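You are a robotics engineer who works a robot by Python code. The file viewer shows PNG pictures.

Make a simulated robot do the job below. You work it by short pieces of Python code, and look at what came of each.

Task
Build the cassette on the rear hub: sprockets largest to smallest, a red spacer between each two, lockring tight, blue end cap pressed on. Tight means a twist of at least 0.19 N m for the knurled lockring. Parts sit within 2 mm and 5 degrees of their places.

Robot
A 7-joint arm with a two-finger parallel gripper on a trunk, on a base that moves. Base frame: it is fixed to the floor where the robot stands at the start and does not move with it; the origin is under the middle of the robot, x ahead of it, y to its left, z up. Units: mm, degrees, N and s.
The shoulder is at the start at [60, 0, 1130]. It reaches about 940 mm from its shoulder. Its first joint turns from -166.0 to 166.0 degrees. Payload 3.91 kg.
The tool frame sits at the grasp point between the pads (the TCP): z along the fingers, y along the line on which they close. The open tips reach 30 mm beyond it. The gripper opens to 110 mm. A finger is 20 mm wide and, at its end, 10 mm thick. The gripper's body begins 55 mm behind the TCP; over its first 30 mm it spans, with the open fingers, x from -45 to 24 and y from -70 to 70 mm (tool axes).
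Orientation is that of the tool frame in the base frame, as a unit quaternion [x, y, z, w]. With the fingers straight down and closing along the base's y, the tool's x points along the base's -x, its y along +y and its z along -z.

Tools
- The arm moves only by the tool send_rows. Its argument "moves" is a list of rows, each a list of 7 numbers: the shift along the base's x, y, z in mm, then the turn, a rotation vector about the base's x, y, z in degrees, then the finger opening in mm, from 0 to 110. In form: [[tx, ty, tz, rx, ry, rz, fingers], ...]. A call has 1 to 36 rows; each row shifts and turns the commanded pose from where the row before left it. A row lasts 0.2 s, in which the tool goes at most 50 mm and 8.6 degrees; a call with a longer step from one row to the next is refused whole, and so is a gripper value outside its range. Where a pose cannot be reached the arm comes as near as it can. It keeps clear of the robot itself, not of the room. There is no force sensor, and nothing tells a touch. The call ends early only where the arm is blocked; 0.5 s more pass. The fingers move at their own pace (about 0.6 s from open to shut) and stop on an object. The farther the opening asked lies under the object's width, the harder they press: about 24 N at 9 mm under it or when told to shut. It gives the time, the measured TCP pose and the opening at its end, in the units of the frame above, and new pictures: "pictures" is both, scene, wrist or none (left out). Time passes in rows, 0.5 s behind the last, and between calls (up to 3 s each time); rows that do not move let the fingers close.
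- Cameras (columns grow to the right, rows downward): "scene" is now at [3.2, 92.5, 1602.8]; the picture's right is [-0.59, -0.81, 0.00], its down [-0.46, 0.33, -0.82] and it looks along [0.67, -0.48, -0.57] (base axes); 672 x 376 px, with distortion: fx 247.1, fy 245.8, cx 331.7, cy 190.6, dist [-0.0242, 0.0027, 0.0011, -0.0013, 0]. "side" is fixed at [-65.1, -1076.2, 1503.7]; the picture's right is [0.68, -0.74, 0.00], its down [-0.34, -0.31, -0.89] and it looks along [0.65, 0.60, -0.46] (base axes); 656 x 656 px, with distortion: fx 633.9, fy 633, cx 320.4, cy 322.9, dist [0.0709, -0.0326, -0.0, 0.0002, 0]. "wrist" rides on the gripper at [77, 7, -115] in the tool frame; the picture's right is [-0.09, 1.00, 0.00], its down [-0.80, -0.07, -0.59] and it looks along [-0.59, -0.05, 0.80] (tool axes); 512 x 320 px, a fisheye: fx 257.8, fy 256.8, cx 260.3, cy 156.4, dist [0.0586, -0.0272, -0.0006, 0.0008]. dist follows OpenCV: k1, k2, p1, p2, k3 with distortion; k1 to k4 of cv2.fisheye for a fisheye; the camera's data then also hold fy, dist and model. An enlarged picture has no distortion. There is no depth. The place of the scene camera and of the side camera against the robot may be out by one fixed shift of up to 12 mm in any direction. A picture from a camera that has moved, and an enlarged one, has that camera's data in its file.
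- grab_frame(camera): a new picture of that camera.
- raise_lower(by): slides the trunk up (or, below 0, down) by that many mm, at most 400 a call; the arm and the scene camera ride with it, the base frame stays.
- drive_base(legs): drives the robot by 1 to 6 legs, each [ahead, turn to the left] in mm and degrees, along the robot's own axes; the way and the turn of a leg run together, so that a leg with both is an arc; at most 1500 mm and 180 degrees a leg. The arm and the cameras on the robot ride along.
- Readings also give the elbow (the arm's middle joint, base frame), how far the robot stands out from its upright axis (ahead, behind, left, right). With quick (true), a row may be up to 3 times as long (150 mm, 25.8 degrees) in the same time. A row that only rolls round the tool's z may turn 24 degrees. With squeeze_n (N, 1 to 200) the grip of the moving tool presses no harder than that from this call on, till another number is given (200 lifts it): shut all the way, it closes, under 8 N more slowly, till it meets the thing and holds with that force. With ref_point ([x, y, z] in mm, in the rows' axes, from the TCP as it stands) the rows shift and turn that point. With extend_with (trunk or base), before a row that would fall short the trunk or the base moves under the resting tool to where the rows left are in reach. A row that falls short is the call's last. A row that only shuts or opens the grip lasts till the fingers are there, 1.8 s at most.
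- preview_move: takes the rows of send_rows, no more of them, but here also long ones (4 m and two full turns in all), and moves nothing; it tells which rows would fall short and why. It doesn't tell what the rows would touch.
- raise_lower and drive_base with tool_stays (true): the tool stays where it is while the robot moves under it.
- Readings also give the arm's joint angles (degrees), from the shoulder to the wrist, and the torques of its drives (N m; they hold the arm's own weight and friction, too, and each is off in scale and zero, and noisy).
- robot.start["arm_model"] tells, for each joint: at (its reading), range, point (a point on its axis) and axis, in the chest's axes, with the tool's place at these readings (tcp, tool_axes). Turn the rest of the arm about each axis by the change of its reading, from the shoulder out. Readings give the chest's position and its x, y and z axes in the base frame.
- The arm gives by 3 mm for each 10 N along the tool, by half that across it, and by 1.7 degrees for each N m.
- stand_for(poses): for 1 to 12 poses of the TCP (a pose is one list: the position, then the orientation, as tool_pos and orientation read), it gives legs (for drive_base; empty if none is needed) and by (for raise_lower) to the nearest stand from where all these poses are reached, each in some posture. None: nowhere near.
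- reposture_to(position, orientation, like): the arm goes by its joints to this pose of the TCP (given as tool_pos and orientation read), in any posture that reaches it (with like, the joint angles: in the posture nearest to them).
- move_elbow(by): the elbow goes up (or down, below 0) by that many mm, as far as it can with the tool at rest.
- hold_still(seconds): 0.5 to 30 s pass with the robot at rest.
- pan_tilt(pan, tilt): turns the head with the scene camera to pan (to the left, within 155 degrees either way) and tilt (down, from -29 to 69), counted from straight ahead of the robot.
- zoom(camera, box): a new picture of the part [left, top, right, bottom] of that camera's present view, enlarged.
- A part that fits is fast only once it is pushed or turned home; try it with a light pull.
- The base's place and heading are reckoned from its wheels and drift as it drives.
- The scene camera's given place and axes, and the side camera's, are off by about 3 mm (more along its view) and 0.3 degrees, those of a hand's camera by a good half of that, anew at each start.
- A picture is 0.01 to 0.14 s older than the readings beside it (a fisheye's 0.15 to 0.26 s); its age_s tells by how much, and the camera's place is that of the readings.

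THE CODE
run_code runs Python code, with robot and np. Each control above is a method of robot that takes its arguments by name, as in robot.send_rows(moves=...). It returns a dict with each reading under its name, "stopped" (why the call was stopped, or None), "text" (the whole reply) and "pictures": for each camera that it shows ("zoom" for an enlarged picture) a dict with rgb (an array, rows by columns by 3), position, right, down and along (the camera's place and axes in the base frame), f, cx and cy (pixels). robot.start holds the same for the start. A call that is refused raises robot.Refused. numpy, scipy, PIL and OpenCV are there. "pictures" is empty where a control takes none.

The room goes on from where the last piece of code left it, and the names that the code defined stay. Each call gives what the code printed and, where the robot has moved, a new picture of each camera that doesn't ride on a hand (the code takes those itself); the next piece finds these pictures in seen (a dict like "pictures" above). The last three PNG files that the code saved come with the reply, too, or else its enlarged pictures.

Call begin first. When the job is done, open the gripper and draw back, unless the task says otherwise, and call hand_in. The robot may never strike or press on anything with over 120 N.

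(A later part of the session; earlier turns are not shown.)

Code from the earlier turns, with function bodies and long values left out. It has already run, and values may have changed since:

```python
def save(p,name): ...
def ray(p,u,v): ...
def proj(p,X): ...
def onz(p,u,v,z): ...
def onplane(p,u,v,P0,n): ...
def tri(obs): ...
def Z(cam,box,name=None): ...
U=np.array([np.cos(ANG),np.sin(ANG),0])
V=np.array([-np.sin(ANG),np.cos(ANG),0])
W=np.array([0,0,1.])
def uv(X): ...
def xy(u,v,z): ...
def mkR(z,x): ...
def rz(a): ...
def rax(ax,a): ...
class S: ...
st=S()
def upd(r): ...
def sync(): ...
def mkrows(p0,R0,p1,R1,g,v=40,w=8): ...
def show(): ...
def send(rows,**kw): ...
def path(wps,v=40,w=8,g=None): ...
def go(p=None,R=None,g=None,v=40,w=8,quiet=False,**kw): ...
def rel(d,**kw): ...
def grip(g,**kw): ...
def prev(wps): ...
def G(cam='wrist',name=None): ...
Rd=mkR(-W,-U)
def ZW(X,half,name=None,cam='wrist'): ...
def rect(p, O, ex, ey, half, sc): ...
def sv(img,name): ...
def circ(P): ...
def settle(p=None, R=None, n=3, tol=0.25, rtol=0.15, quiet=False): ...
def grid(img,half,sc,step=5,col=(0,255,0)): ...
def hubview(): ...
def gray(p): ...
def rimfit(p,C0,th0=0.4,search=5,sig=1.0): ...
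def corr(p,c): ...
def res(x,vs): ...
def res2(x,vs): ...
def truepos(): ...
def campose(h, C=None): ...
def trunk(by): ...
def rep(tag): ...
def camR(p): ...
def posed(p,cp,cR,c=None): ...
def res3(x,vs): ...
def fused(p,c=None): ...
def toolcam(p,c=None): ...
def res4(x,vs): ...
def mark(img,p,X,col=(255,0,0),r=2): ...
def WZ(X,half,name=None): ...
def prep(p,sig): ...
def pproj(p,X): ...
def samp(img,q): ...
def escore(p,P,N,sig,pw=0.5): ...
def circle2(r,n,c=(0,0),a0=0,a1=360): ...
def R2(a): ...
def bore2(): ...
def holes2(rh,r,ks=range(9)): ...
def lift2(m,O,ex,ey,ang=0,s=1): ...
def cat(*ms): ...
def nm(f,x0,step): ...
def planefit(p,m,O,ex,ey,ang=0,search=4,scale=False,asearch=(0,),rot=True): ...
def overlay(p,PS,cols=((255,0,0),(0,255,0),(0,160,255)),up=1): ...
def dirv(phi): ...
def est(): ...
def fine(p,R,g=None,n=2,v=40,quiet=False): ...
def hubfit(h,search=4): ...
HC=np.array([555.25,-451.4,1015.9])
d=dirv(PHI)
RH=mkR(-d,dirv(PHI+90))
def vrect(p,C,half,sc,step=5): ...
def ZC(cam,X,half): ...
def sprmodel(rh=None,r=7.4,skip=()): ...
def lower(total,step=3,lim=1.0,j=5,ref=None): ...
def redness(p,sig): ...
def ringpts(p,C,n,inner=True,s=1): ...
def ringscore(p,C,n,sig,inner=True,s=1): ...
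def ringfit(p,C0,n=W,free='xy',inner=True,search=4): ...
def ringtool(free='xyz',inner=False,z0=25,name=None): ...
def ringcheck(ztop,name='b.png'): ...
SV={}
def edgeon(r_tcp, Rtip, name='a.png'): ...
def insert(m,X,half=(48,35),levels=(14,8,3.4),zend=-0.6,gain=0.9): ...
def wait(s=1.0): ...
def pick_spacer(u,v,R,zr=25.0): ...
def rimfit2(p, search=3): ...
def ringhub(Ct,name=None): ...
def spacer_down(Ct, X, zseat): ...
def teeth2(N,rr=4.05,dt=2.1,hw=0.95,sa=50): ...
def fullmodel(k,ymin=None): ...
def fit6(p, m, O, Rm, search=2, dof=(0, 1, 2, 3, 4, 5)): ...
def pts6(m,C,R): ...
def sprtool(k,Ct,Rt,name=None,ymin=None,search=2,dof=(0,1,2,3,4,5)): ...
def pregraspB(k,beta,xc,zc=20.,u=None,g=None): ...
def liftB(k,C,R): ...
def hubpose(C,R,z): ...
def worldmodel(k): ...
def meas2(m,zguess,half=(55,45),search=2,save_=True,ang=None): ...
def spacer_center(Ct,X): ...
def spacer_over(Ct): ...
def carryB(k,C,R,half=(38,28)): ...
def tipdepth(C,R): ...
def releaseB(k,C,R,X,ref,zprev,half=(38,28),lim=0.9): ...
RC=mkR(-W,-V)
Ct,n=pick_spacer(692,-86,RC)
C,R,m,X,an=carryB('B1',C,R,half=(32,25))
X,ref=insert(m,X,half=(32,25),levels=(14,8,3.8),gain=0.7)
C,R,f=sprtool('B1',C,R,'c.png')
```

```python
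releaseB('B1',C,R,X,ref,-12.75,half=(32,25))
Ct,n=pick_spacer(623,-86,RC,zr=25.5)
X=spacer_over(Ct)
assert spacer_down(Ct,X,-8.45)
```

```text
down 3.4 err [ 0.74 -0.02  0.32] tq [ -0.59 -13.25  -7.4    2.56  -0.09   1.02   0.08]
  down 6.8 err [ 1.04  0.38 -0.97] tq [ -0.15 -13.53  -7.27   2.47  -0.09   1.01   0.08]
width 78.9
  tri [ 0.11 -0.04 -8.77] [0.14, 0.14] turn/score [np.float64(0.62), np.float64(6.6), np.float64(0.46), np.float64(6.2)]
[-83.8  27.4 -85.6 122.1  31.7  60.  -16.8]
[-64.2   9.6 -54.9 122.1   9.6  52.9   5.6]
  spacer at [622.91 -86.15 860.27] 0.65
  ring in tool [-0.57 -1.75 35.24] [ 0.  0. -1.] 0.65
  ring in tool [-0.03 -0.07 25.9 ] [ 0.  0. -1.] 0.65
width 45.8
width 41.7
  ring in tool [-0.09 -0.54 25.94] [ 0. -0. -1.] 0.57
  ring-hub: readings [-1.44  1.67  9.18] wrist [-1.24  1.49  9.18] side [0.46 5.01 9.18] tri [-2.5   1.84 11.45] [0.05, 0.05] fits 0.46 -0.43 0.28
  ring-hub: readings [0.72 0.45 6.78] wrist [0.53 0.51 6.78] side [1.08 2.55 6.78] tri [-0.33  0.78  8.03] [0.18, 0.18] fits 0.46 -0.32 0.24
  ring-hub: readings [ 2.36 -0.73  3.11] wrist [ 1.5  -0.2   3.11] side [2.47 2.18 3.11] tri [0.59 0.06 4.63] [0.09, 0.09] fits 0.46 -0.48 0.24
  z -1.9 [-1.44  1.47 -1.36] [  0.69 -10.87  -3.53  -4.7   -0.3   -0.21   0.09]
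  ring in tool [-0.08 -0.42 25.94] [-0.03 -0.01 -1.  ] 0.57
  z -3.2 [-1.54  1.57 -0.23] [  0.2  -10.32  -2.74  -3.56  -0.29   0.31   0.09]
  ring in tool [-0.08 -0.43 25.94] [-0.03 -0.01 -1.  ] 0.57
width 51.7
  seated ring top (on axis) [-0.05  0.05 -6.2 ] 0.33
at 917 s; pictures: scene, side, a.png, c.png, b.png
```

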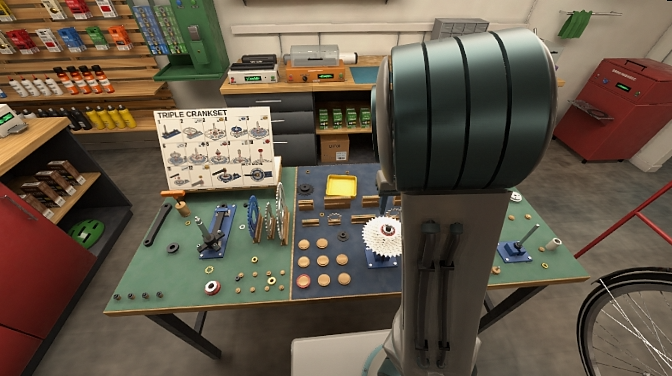

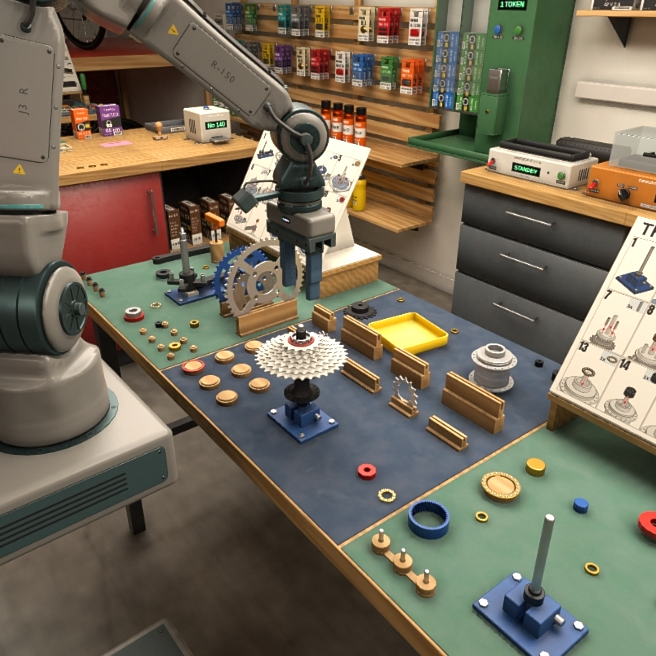

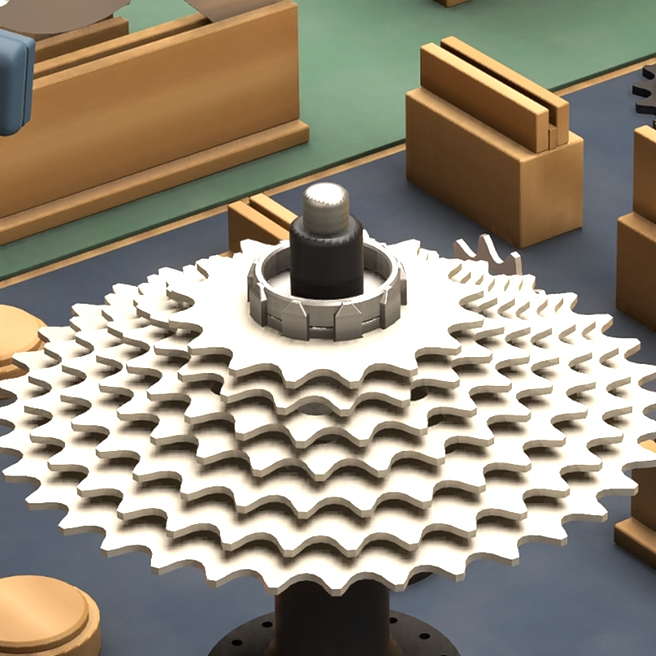

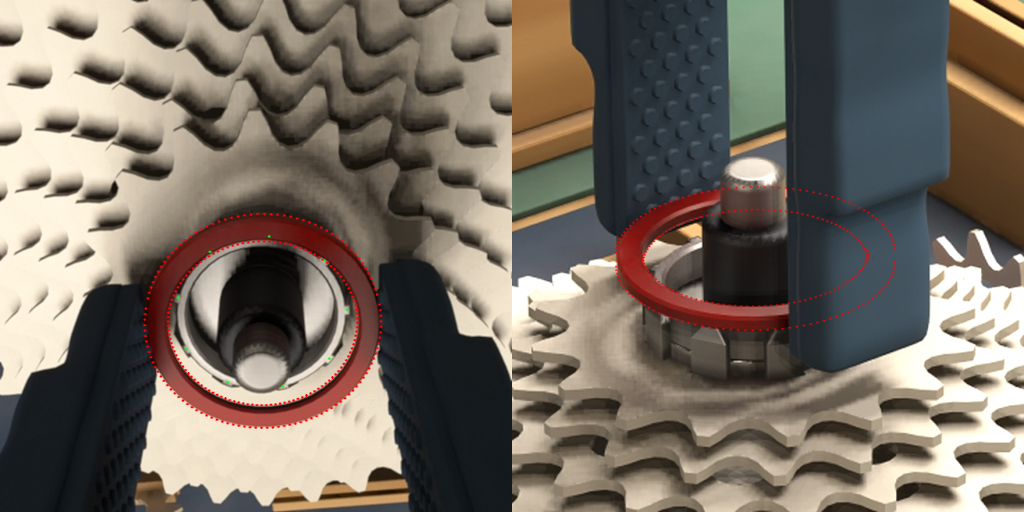

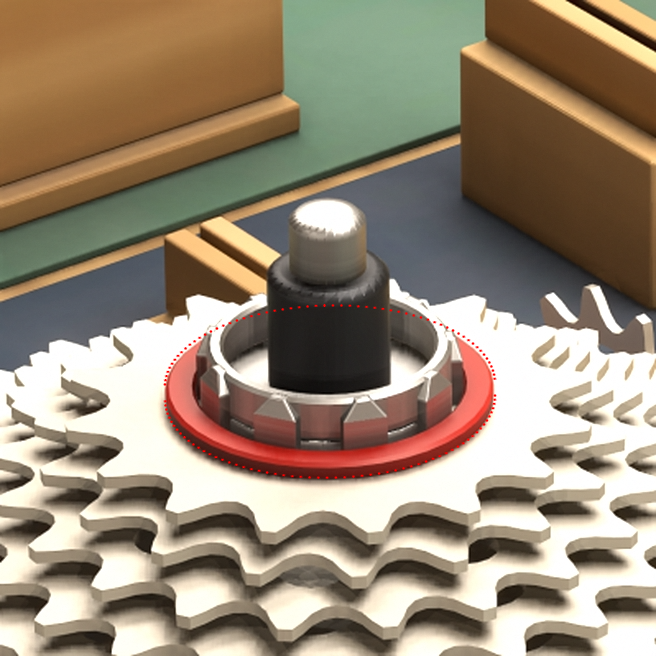

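```python
C,R,Rt=pregraspB('F4',7,-7,g=72); show()
sv(ZC('side',SV['F4']['O2']+W*60-U*40,70)['rgb'],'b.png')
```

```text
sprocket in tool [-3.99  0.47 42.4 ] turn [ 0.11  0.29 -0.12] 6.7
  sprocket in tool [-6.75 -2.41 20.01] turn [ 0.08  0.28 -0.13] 6.78
  sprocket in tool [-6.9  -0.4  18.93] turn [ 0.09  0.27 -0.12] 6.78
  sprocket in tool [-5.8  -0.43 18.67] turn [ 0.08  0.26 -0.1 ] 6.41
  target [-6.11 -0.4  19.89]
p [ 689.3 -554.7  906.1] uv [ 776.63 -423.87  906.1 ] err [-0.91  1.29 -1.52] rerr [0.05 0.09 0.08] w 71.8 q [ -7.8  51.3 -32.3 103.2  51.6  34.1 -55.4] tq [  0.   -20.09  -4.23  -4.49   0.1   -0.06   0.09]
at 927 s; pictures: scene, side, a.png, b.png
```

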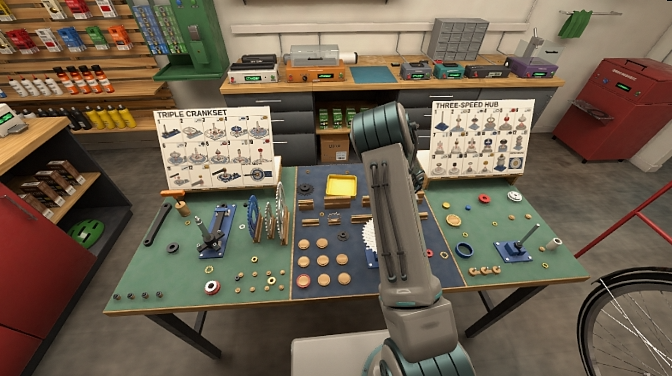

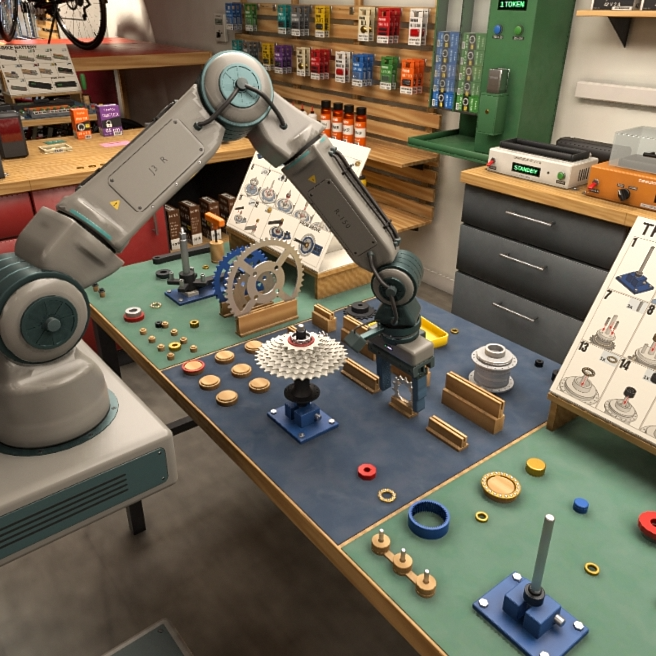

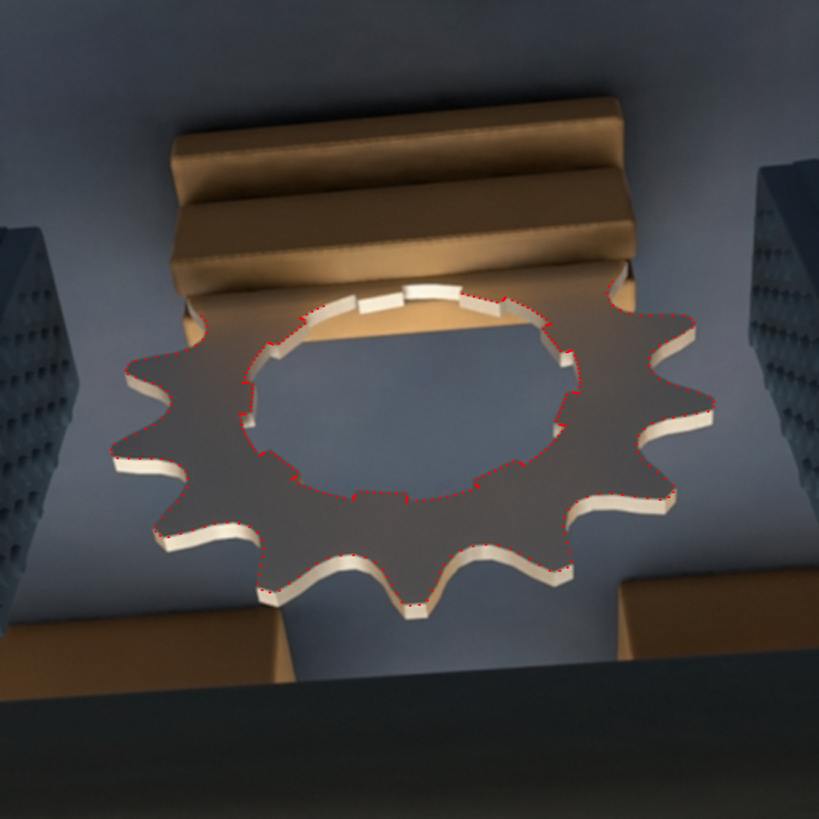

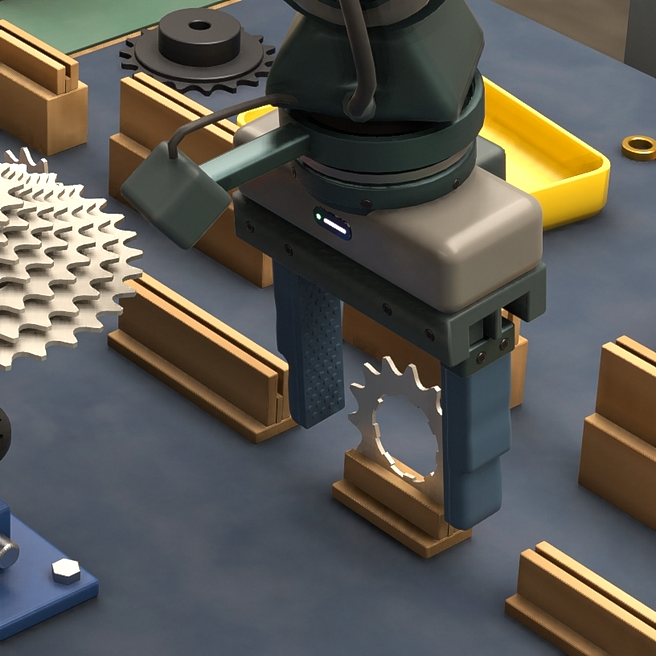

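```python
C,R,m,X,an=carryB('F4',C,R,half=(30,24))
assert np.linalg.norm(X-[0,0,29])<4.5 and abs(np.mean(an))<1.2
X,ref=insert(m,X,half=(30,24),levels=(14,8,3.8),gain=0.7)
C,R,f=sprtool('F4',C,R,'c.png'); print(tipdepth(C,R))
```

```text
width 63.7
width 58.7
[  0.06 -20.28  -4.19  -4.51   0.09  -0.05   0.06]
[ -0.39 -19.32  -4.43  -5.15   0.01   0.02   0.13]
  sprocket in tool [-5.87 -0.46 20.09] turn [ 0.09  0.01 -0.34] 6.43
p [ 546.6 -432.2 1140.6] uv [ 614.5  -328.57 1140.6 ] err [-1.44  1.34 -3.52] rerr [-0.07  0.01  0.09] w 58.7 q [-92.2  59.5 -77.8 145.5 -69.5  27.7 -25.1] tq [  0.11 -12.11  -6.56  -2.06  -0.16   1.12   0.04]
p [ 548.2 -433.1 1053.6] uv [ 616.23 -329.18 1053.6 ] err [0.16 0.44 0.48] rerr [-0.24  0.04  0.04] w 58.7 q [-86.5  73.1 -64.4 143.6 -66.8  22.4 -10.9] tq [ -0.13 -13.53  -7.01   1.06  -0.08   1.14   0.09]
  sprocket in tool [-5.92 -0.42 20.21] turn [-0.2  -0.09  0.06] 9.6
  tri [-0.25 -0.67 27.89] [0.02, 0.02] turn/score [np.float64(0.97), np.float64(7.7), np.float64(0.52), np.float64(8.7)]
  tri [-0.42 -0.56 15.17] [0.03, 0.03] turn/score [np.float64(0.92), np.float64(7.6), np.float64(0.49), np.float64(8.6)]
  tri [ 0.04 -0.08  7.34] [0.04, 0.04] turn/score [np.float64(0.77), np.float64(7.6), np.float64(0.51), np.float64(8.4)]
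  tri [1.22 0.29 4.63] [0.05, 0.05] turn/score [np.float64(1.11), np.float64(7.1), np.float64(0.47), np.float64(8.5)]
  tri [-0.01  0.08 -1.09] [0.0, 0.0] turn/score [np.float64(0.6), np.float64(6.5), np.float64(0.51), np.float64(8.3)]
  dtq [-0.04 -0.36  1.07  0.85  0.2  -0.27 -0.02]
  sprocket in tool [-5.64 -0.45 19.88] turn [ 0.12  0.07 -0.05] 8.89
5.547343782259036
at 952 s; pictures: scene, side, a.png, c.png
```

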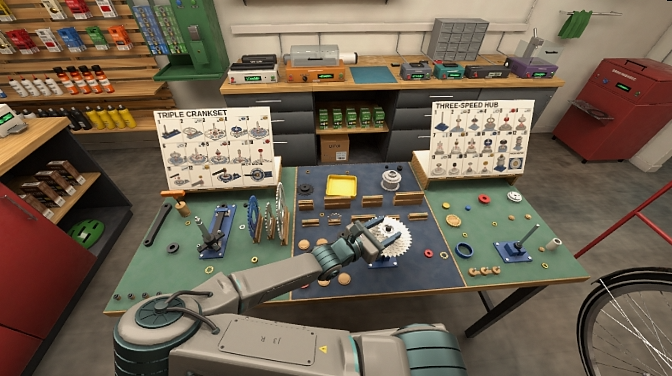

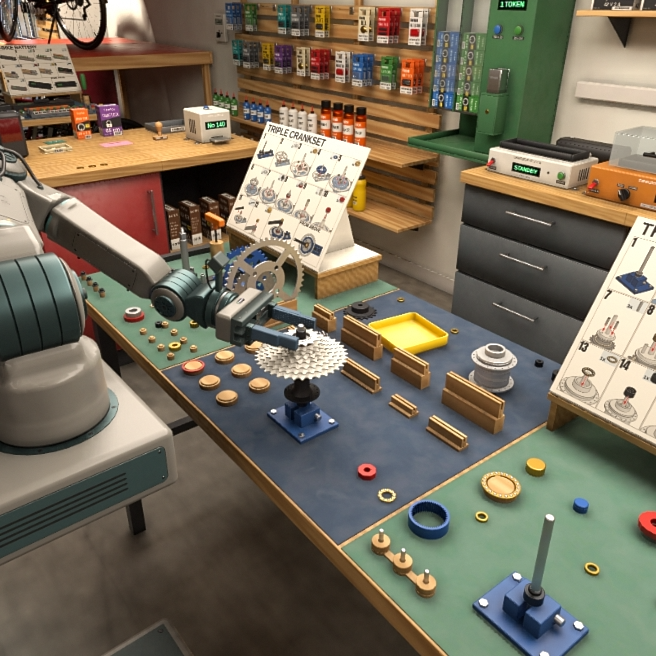

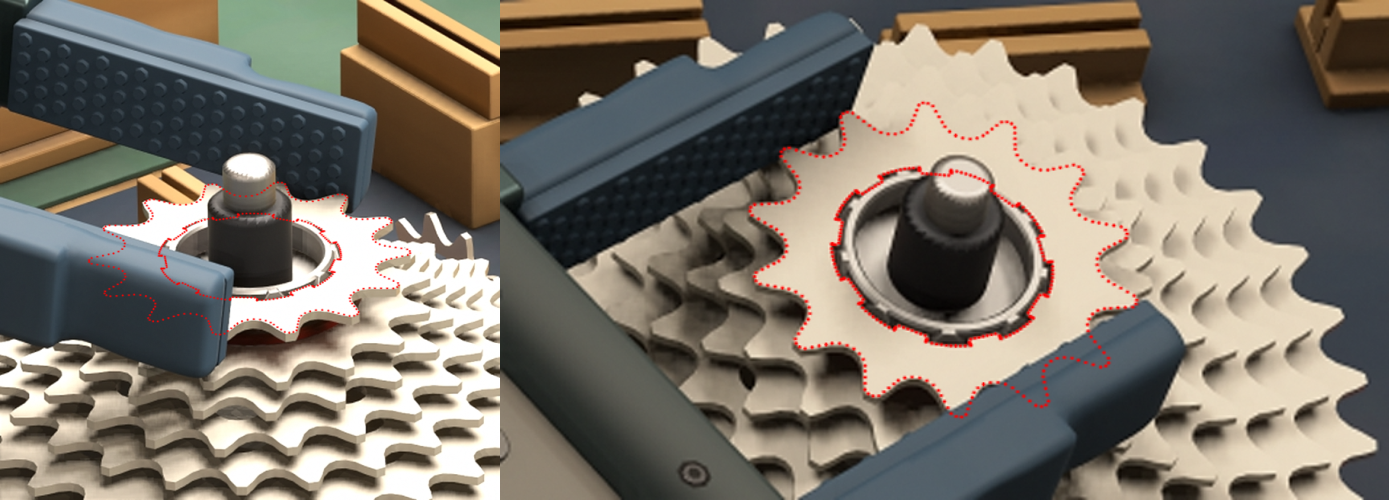

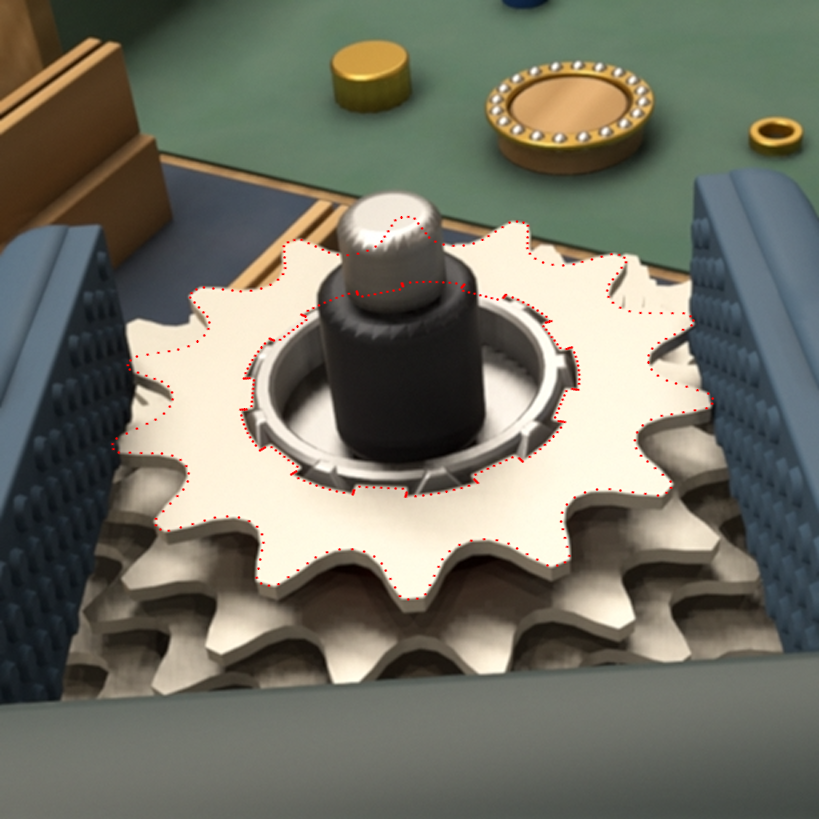

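```python
releaseB('F4',C,R,X,ref,-8.6,half=(30,24))
Ct,n=pick_spacer(555,-86,Rd,zr=25.7)
X=spacer_over(Ct)
assert spacer_down(Ct,X,-4.3-0.6)
```

```text
down 1.2 err [ 1.02 -0.48  1.34] tq [  0.06 -13.64  -6.17   2.17   0.16   1.07   0.05]
width 70.5
  tri [-0.22 -0.04 -4.34] [0.12, 0.12] turn/score [np.float64(0.45), np.float64(6.8), np.float64(0.18), np.float64(6.3)]
[-79.7  17.9 -75.9 122.   21.2  55.6  -6.3]
[-21.    5.9  -7.9 121.9   1.   52.5  14.1]
  spacer at [555.42 -86.43 860.17] 0.65
  ring in tool [ 0.14 -1.33 34.03] [ 0.  0. -1.] 0.64
  ring in tool [ 0.82 -0.47 26.25] [ 0.  0. -1.] 0.63
width 45.8
width 41.4
  ring in tool [ 0.15 -0.82 27.03] [ 0.03 -0.   -1.  ] 0.55
  ring-hub: readings [-0.87  2.12  8.71] wrist [-0.67  2.5   8.71] side [1.07 5.79 8.71] tri [-1.78  2.79 10.84] [0.01, 0.01] fits 0.44 -0.36 0.29
  ring-hub: readings [0.37 0.57 4.47] wrist [1.01 1.24 4.47] side [2.83 5.44 4.47] tri [-0.59  1.68  7.21] [0.15, 0.15] fits 0.45 -0.35 0.27
  ring-hub: readings [ 1.21 -0.03  2.84] wrist [1.51 0.5  2.84] side [2.93 3.59 2.84] tri [0.37 0.81 4.85] [0.08, 0.08] fits 0.46 -0.5 0.25
  ring-hub: readings [ 2.06 -1.16  2.99] wrist [ 1.19 -0.42  2.99] side [2.45 2.36 2.99] tri [ 0.17 -0.14  4.79] [0.07, 0.07] fits 0.47 -0.55 0.25
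  z -0.7 [-0.79  3.9  -0.76] [  0.17 -10.9   -1.04  -4.49  -0.18  -0.04   0.11]
  ring in tool [ 0.27 -0.47 27.03] [-0.01  0.   -1.  ] 0.57
width 52.2
  seated ring top (on axis) [ 0.08 -0.07 -2.2 ] 0.42
at 993 s; pictures: scene, side, a.png, c.png, b.png
```

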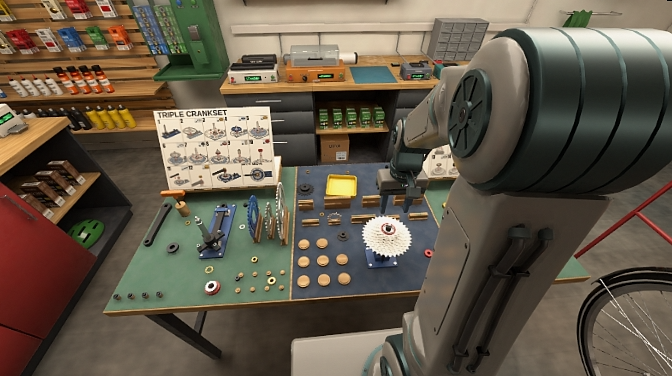

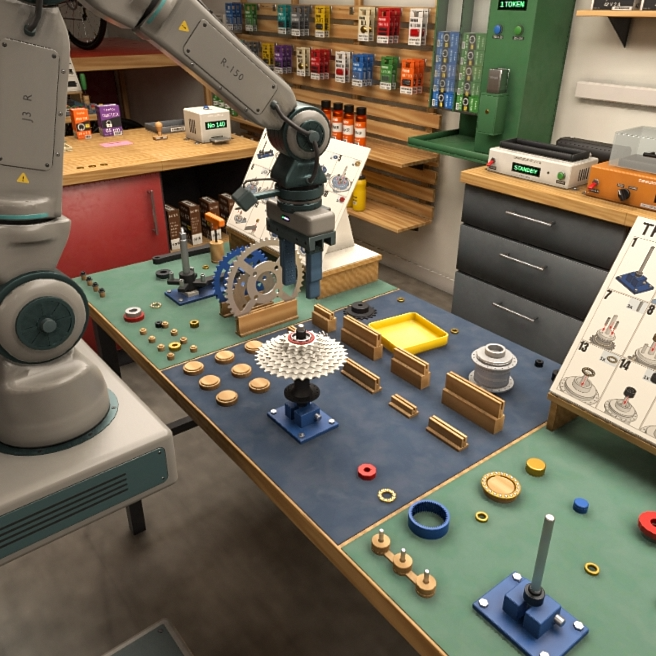

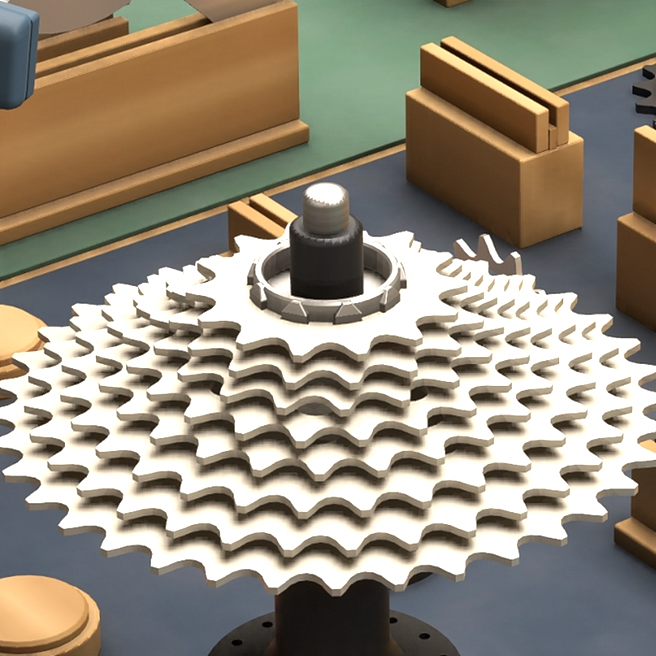

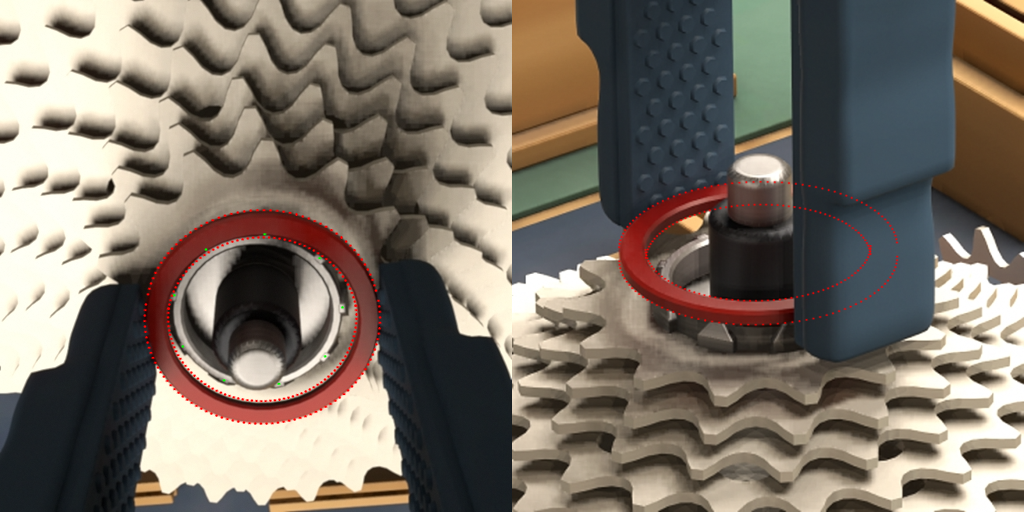

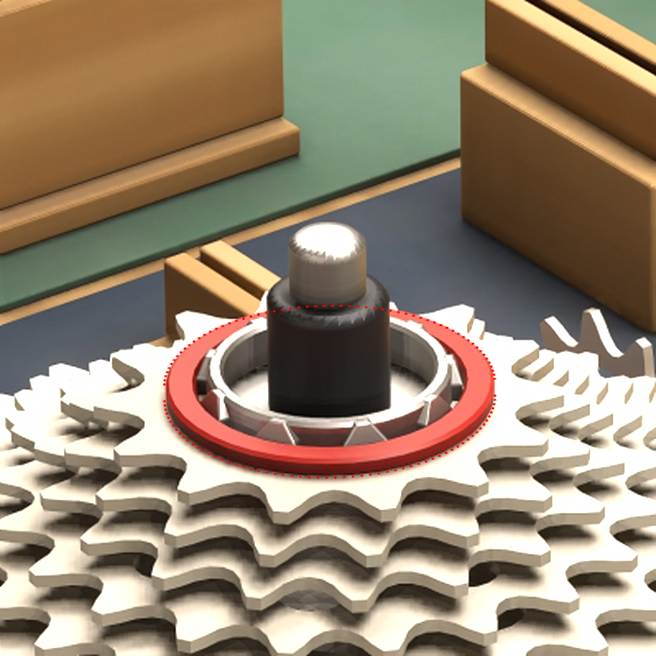

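```python
C,R,Rt=pregraspB('F2',6,-7.3,zc=20.5,g=64); show()
sv(ZC('side',SV['F2']['O2']+W*30,45)['rgb'],'b.png')
```

```text
sprocket in tool [-2.43 -2.18 40.97] turn [-0.01  0.49 -0.36] 6.43
  sprocket in tool [-6.87  0.38 20.54] turn [ 0.01  0.42 -0.29] 6.56
  target [-6.4  -0.4  20.41]
p [ 727.5 -334.4  901.8] uv [ 775.22 -200.29  901.8 ] err [ 0.45 -0.47 -0.28] rerr [-0.03  0.02 -0.14] w 63.9 q [-13.4  46.1  -5.2 104.5   6.3  23.8   5.9] tq [ -0.02 -20.68  -0.75  -4.89   0.    -0.06   0.1 ]
at 1001 s; pictures: scene, side, a.png, b.png
```

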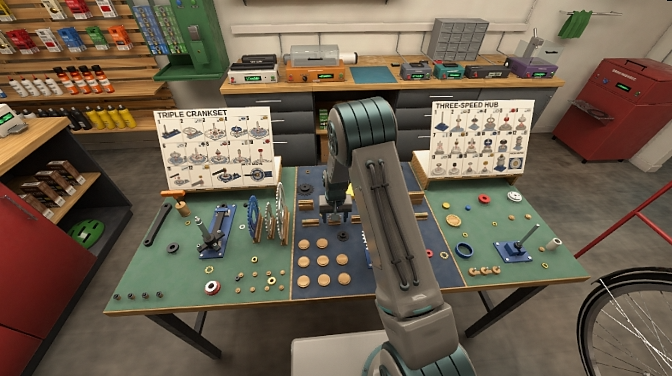

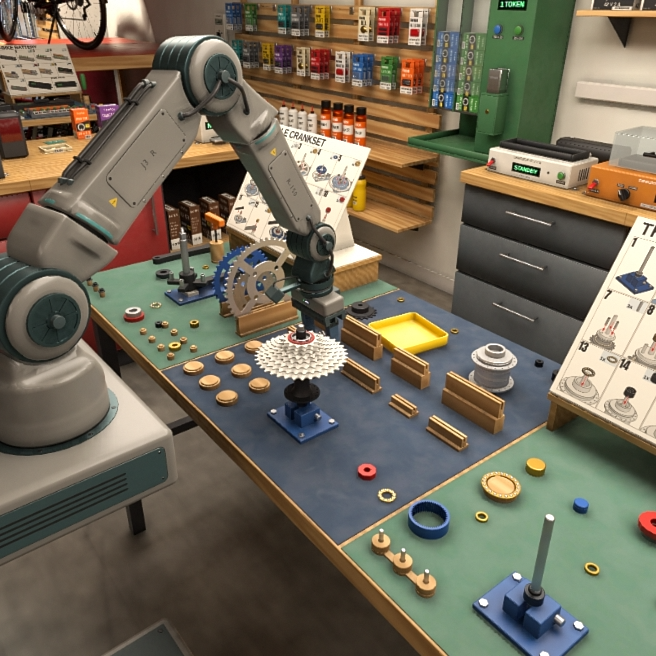

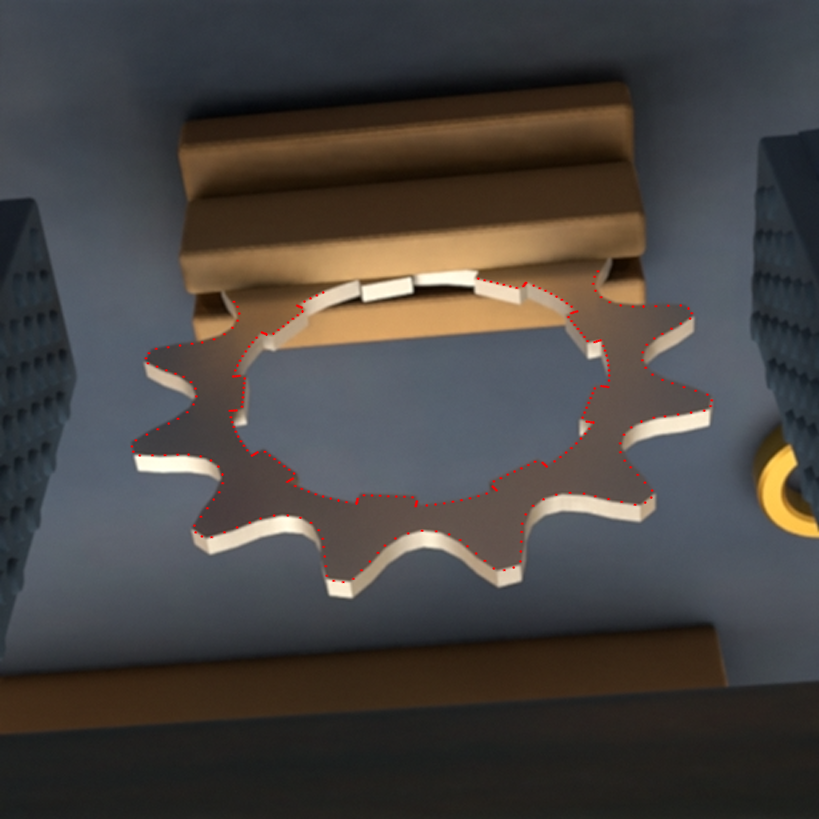

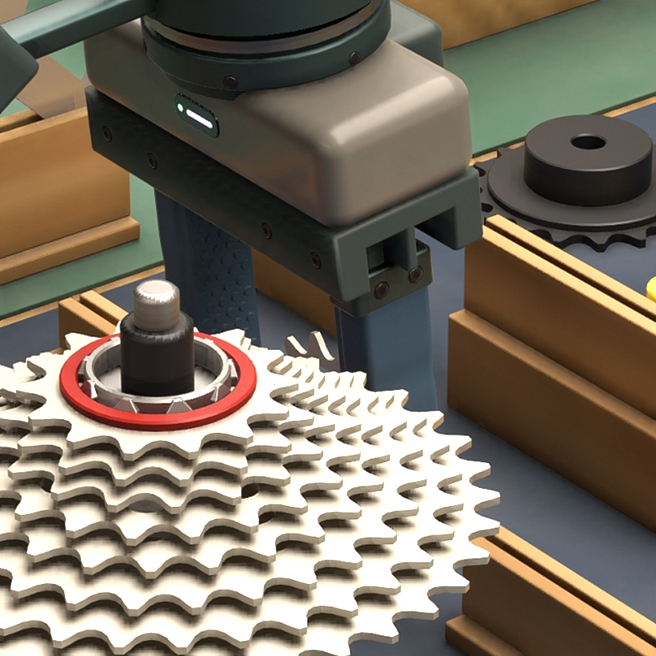

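```python
rel(st.cR.apply([-0.45,0.6,0]),quiet=True); wait(0.6); C,R,f=sprtool('F2',C,R,ymin=-12)
C,R,f=liftB('F2',C,R); print(tipdepth(C,R))
go(st.cp*[1,1,0]+W*1130,quiet=True); go(xy(740,-380,1170),v=25)
prev([hubpose(C,R,120),hubpose(C,R,0)])
```

```text
sprocket in tool [-6.78 -0.77 20.4 ] turn [-0.07 -0.02  0.03] 6.48
width 54.9
width 50.8
[ -0.07 -20.44  -0.78  -5.03   0.01  -0.07   0.09]
[ -0.07 -20.27  -1.02  -5.53  -0.03  -0.03   0.11]
  sprocket in tool [-6.72 -0.42 19.91] turn [ 0.26  0.13 -0.78] 6.61
4.285384217773806
p [ 662.9 -505.5 1170.4] uv [ 741.94 -380.12 1170.4 ] err [ 1.89 -0.46  0.4 ] rerr [-0.02  0.13 -0.14] w 50.8 q [  2.   16.8 -11.9 102.    5.5  55.8 -14.5] tq [ -0.65 -14.31  -1.01  -7.9   -0.05  -0.11   0.13]
every row is in reach
at 1012 s; pictures: scene, side, a.png
```

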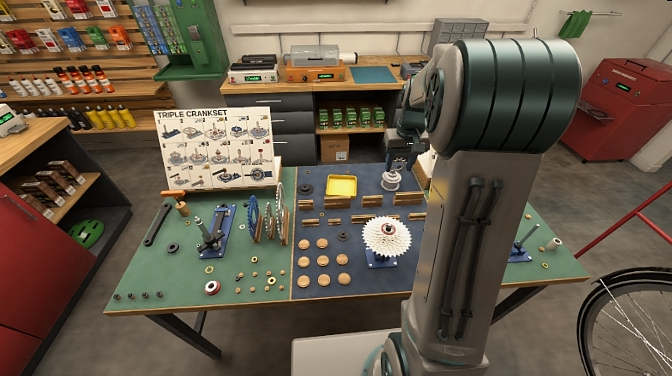

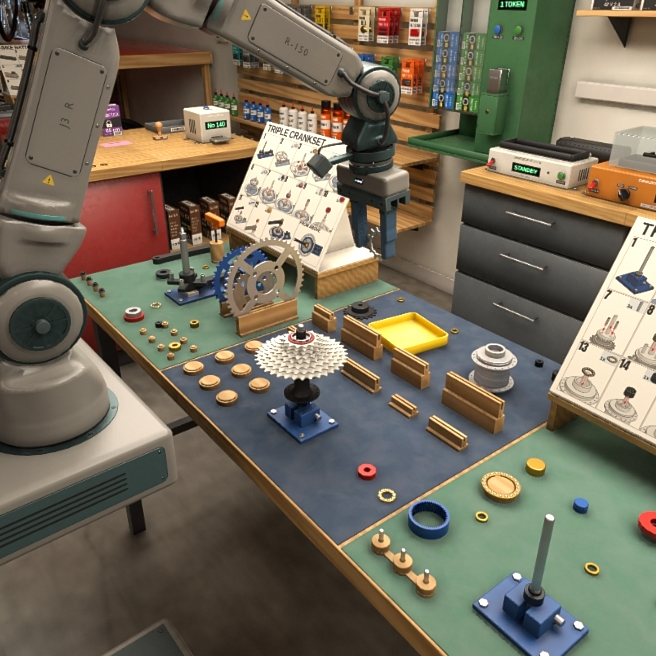

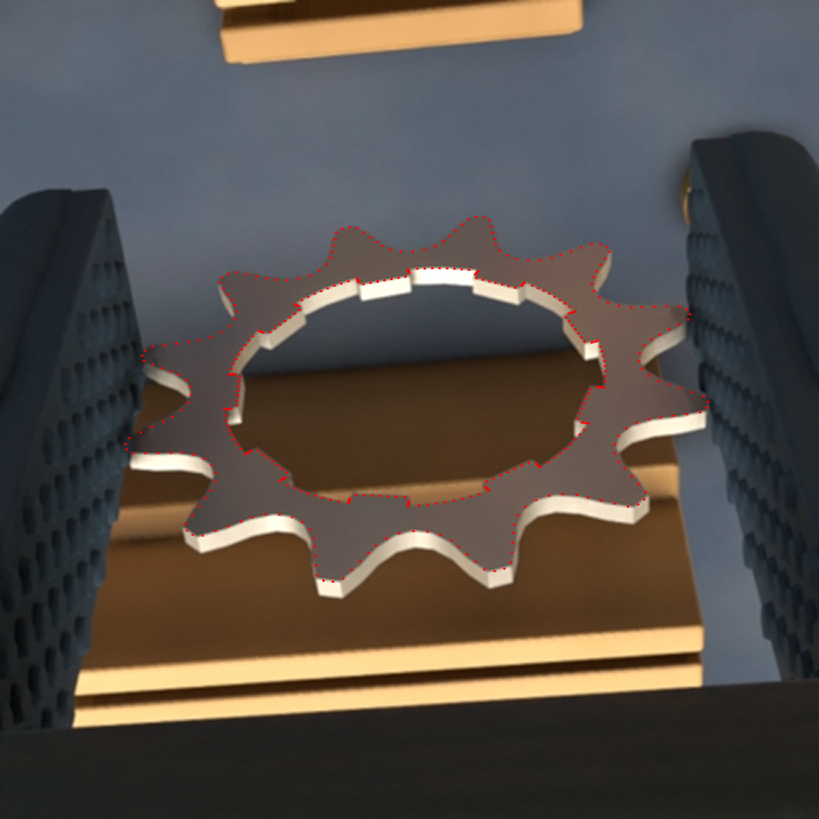

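```python
go(*hubpose(C,R,120),w=6)
fine(*hubpose(C,R,29),v=20)
C,R,f=sprtool('F2',C,R)
go(*hubpose(C,R,29),quiet=True); wait(0.6)
m=fullmodel('F2'); X,an=meas2(m,HC[2]+29,half=(28,24),search=3)
assert np.linalg.norm(X-[0,0,29])<4.5 and abs(np.mean(an))<1.5
X,ref=insert(m,X,half=(28,24),levels=(14,8,4.2),gain=0.7,zend=0.0)
C,R,f=sprtool('F2',C,R,'c.png'); print(tipdepth(C,R))
```

```text
p [ 550.1 -432.8 1142.7] uv [ 618.05 -328.55 1142.7 ] err [ 2.2   0.93 -1.89] rerr [ 0.02  0.16 -0.22] w 50.8 q [-36.9  21.2 -10.1 145.4 -89.9  80.2 -13.3] tq [ -0.51 -10.99  -0.82  -2.83  -0.25   1.18   0.08]
p [ 548.9 -433.8 1053.3] uv [ 617.04 -329.74 1053.3 ] err [ 1.   -0.07 -0.29] rerr [ 0.02  0.16 -0.22] w 50.8 q [-35.8  39.6  -8.7 143.7 -91.2  78.6   3.5] tq [ -0.25 -14.89  -1.55  -0.6    0.1    1.17   0.09]
  sprocket in tool [-6.77 -0.4  20.06] turn [-0.15 -0.13  0.1 ] 9.44
  tri [ 0.42 -1.07 27.34] [0.03, 0.03] turn/score [np.float64(0.25), np.float64(7.0), np.float64(0.37), np.float64(6.6)]
  tri [ 0.5   0.69 14.27] [0.0, 0.0] turn/score [np.float64(0.1), np.float64(7.1), np.float64(0.29), np.float64(7.7)]
  tri [0.3  0.03 7.99] [0.03, 0.03] turn/score [np.float64(-0.08), np.float64(6.8), np.float64(0.29), np.float64(8.1)]
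  tri [0.36 0.09 3.35] [0.05, 0.05] turn/score [np.float64(-0.41), np.float64(6.4), np.float64(0.3), np.float64(8.0)]
  tri [ 0.05  0.05 -0.44] [0.02, 0.02] turn/score [np.float64(-0.09), np.float64(6.0), np.float64(0.29), np.float64(8.4)]
  dtq [-0.2  -0.37  0.1   0.05  0.02 -0.15 -0.05]
  sprocket in tool [-6.65 -0.42 19.92] turn [ 0.12  0.11 -0.11] 8.65
4.353807778246111
at 1026 s; pictures: scene, side, a.png, c.png
```

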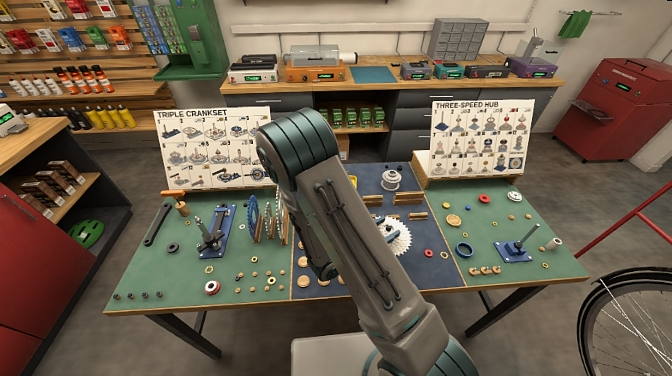

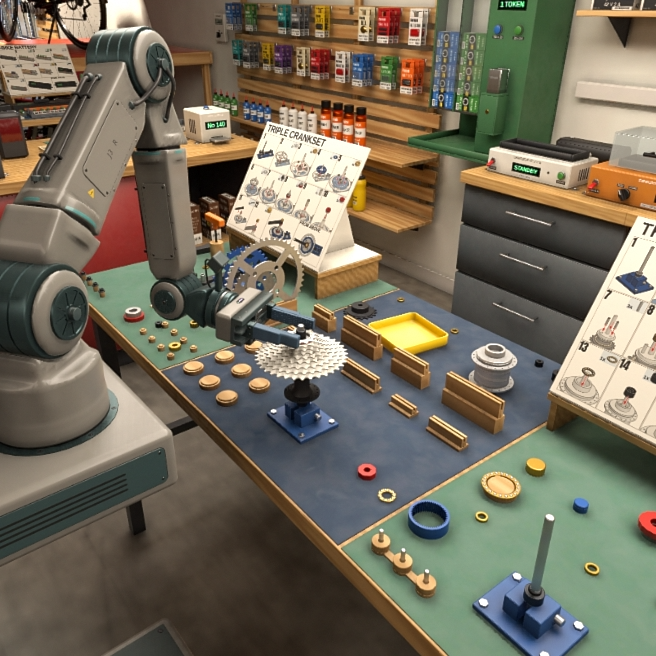

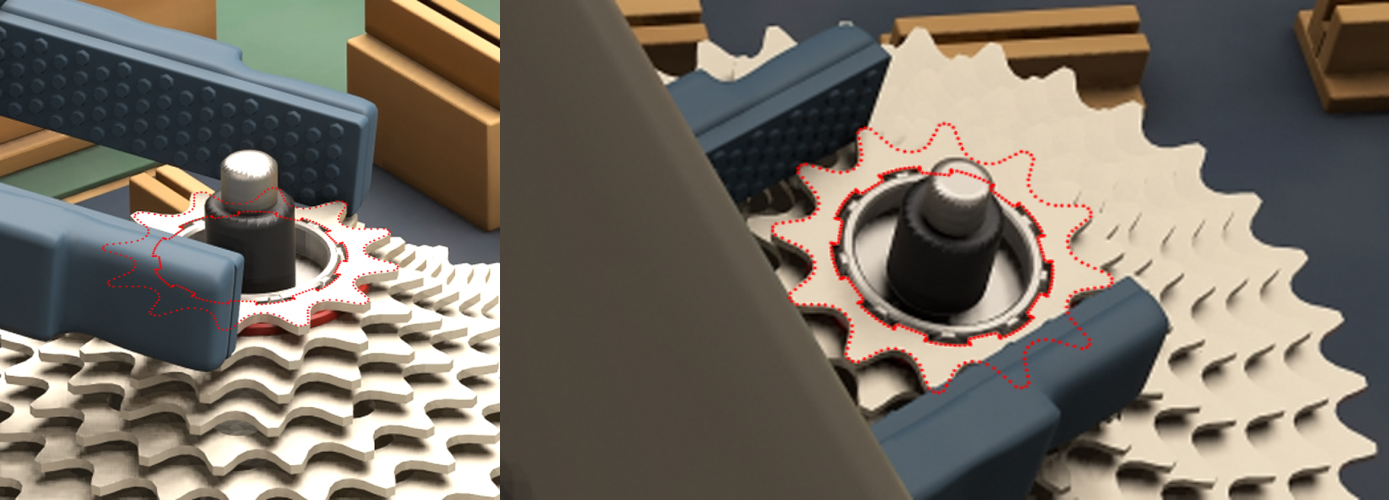

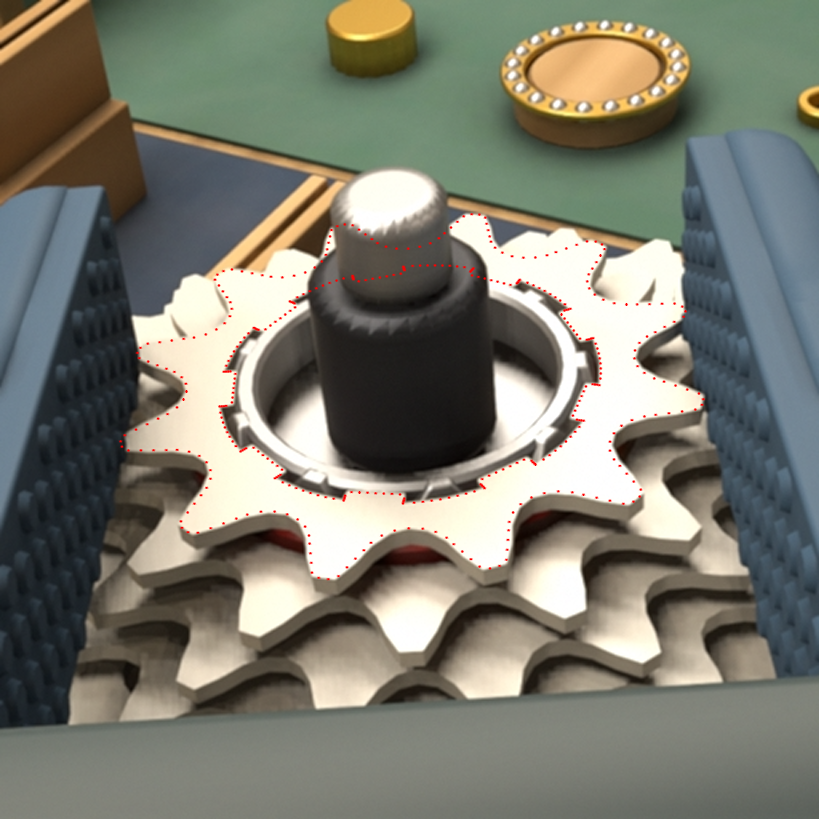

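```python
grip(66); wait(0.5)
rel(W*12,v=4,quiet=True); rel(W*45+d*60,v=20,quiet=True); wait(0.6)
X,an=meas2(m,HC[2]-0.2,half=(28,24),search=2)
go(HC+d*135+W*70,RH,g=30,quiet=True); fine(HC+d*135-W*11,RH,v=20)
h=WZ(HC-W*17,85); sv(vrect(h,HC-W*17,80,8,10)[300:980],'c.png')
go(HC+d*135+W*120,RH,quiet=True); go(xy(620,-200,1140),Rd)
```

```text
width 66.1
  tri [-0.26 -0.06 -0.19] [0.04, 0.04] turn/score [np.float64(0.47), np.float64(7.8), np.float64(0.31), np.float64(3.7)]
p [ 508.3 -324.7 1006.8] uv [ 557.77 -229.56 1006.8 ] err [-0.67 -0.12  1.9 ] rerr [-0.45 -0.24  0.15] w 29.8 q [-54.6  52.6  -5.2 135.6 -67.9  83.6  95.8] tq [ -0.21 -16.24  -1.54   0.5    0.15   1.11   0.08]
p [ 574.6 -308.2 1141.5] uv [ 620.1  -201.58 1141.5 ] err [-0.18 -1.57  1.5 ] rerr [-0.35 -0.08 -0.01] w 29.8 q [-24.5   5.6 -11.8 121.9   1.   52.6  13.7] tq [ -0.34 -10.53  -0.33  -6.78  -0.06  -0.05   0.08]
at 1041 s; pictures: scene, side, a.png, c.png
```

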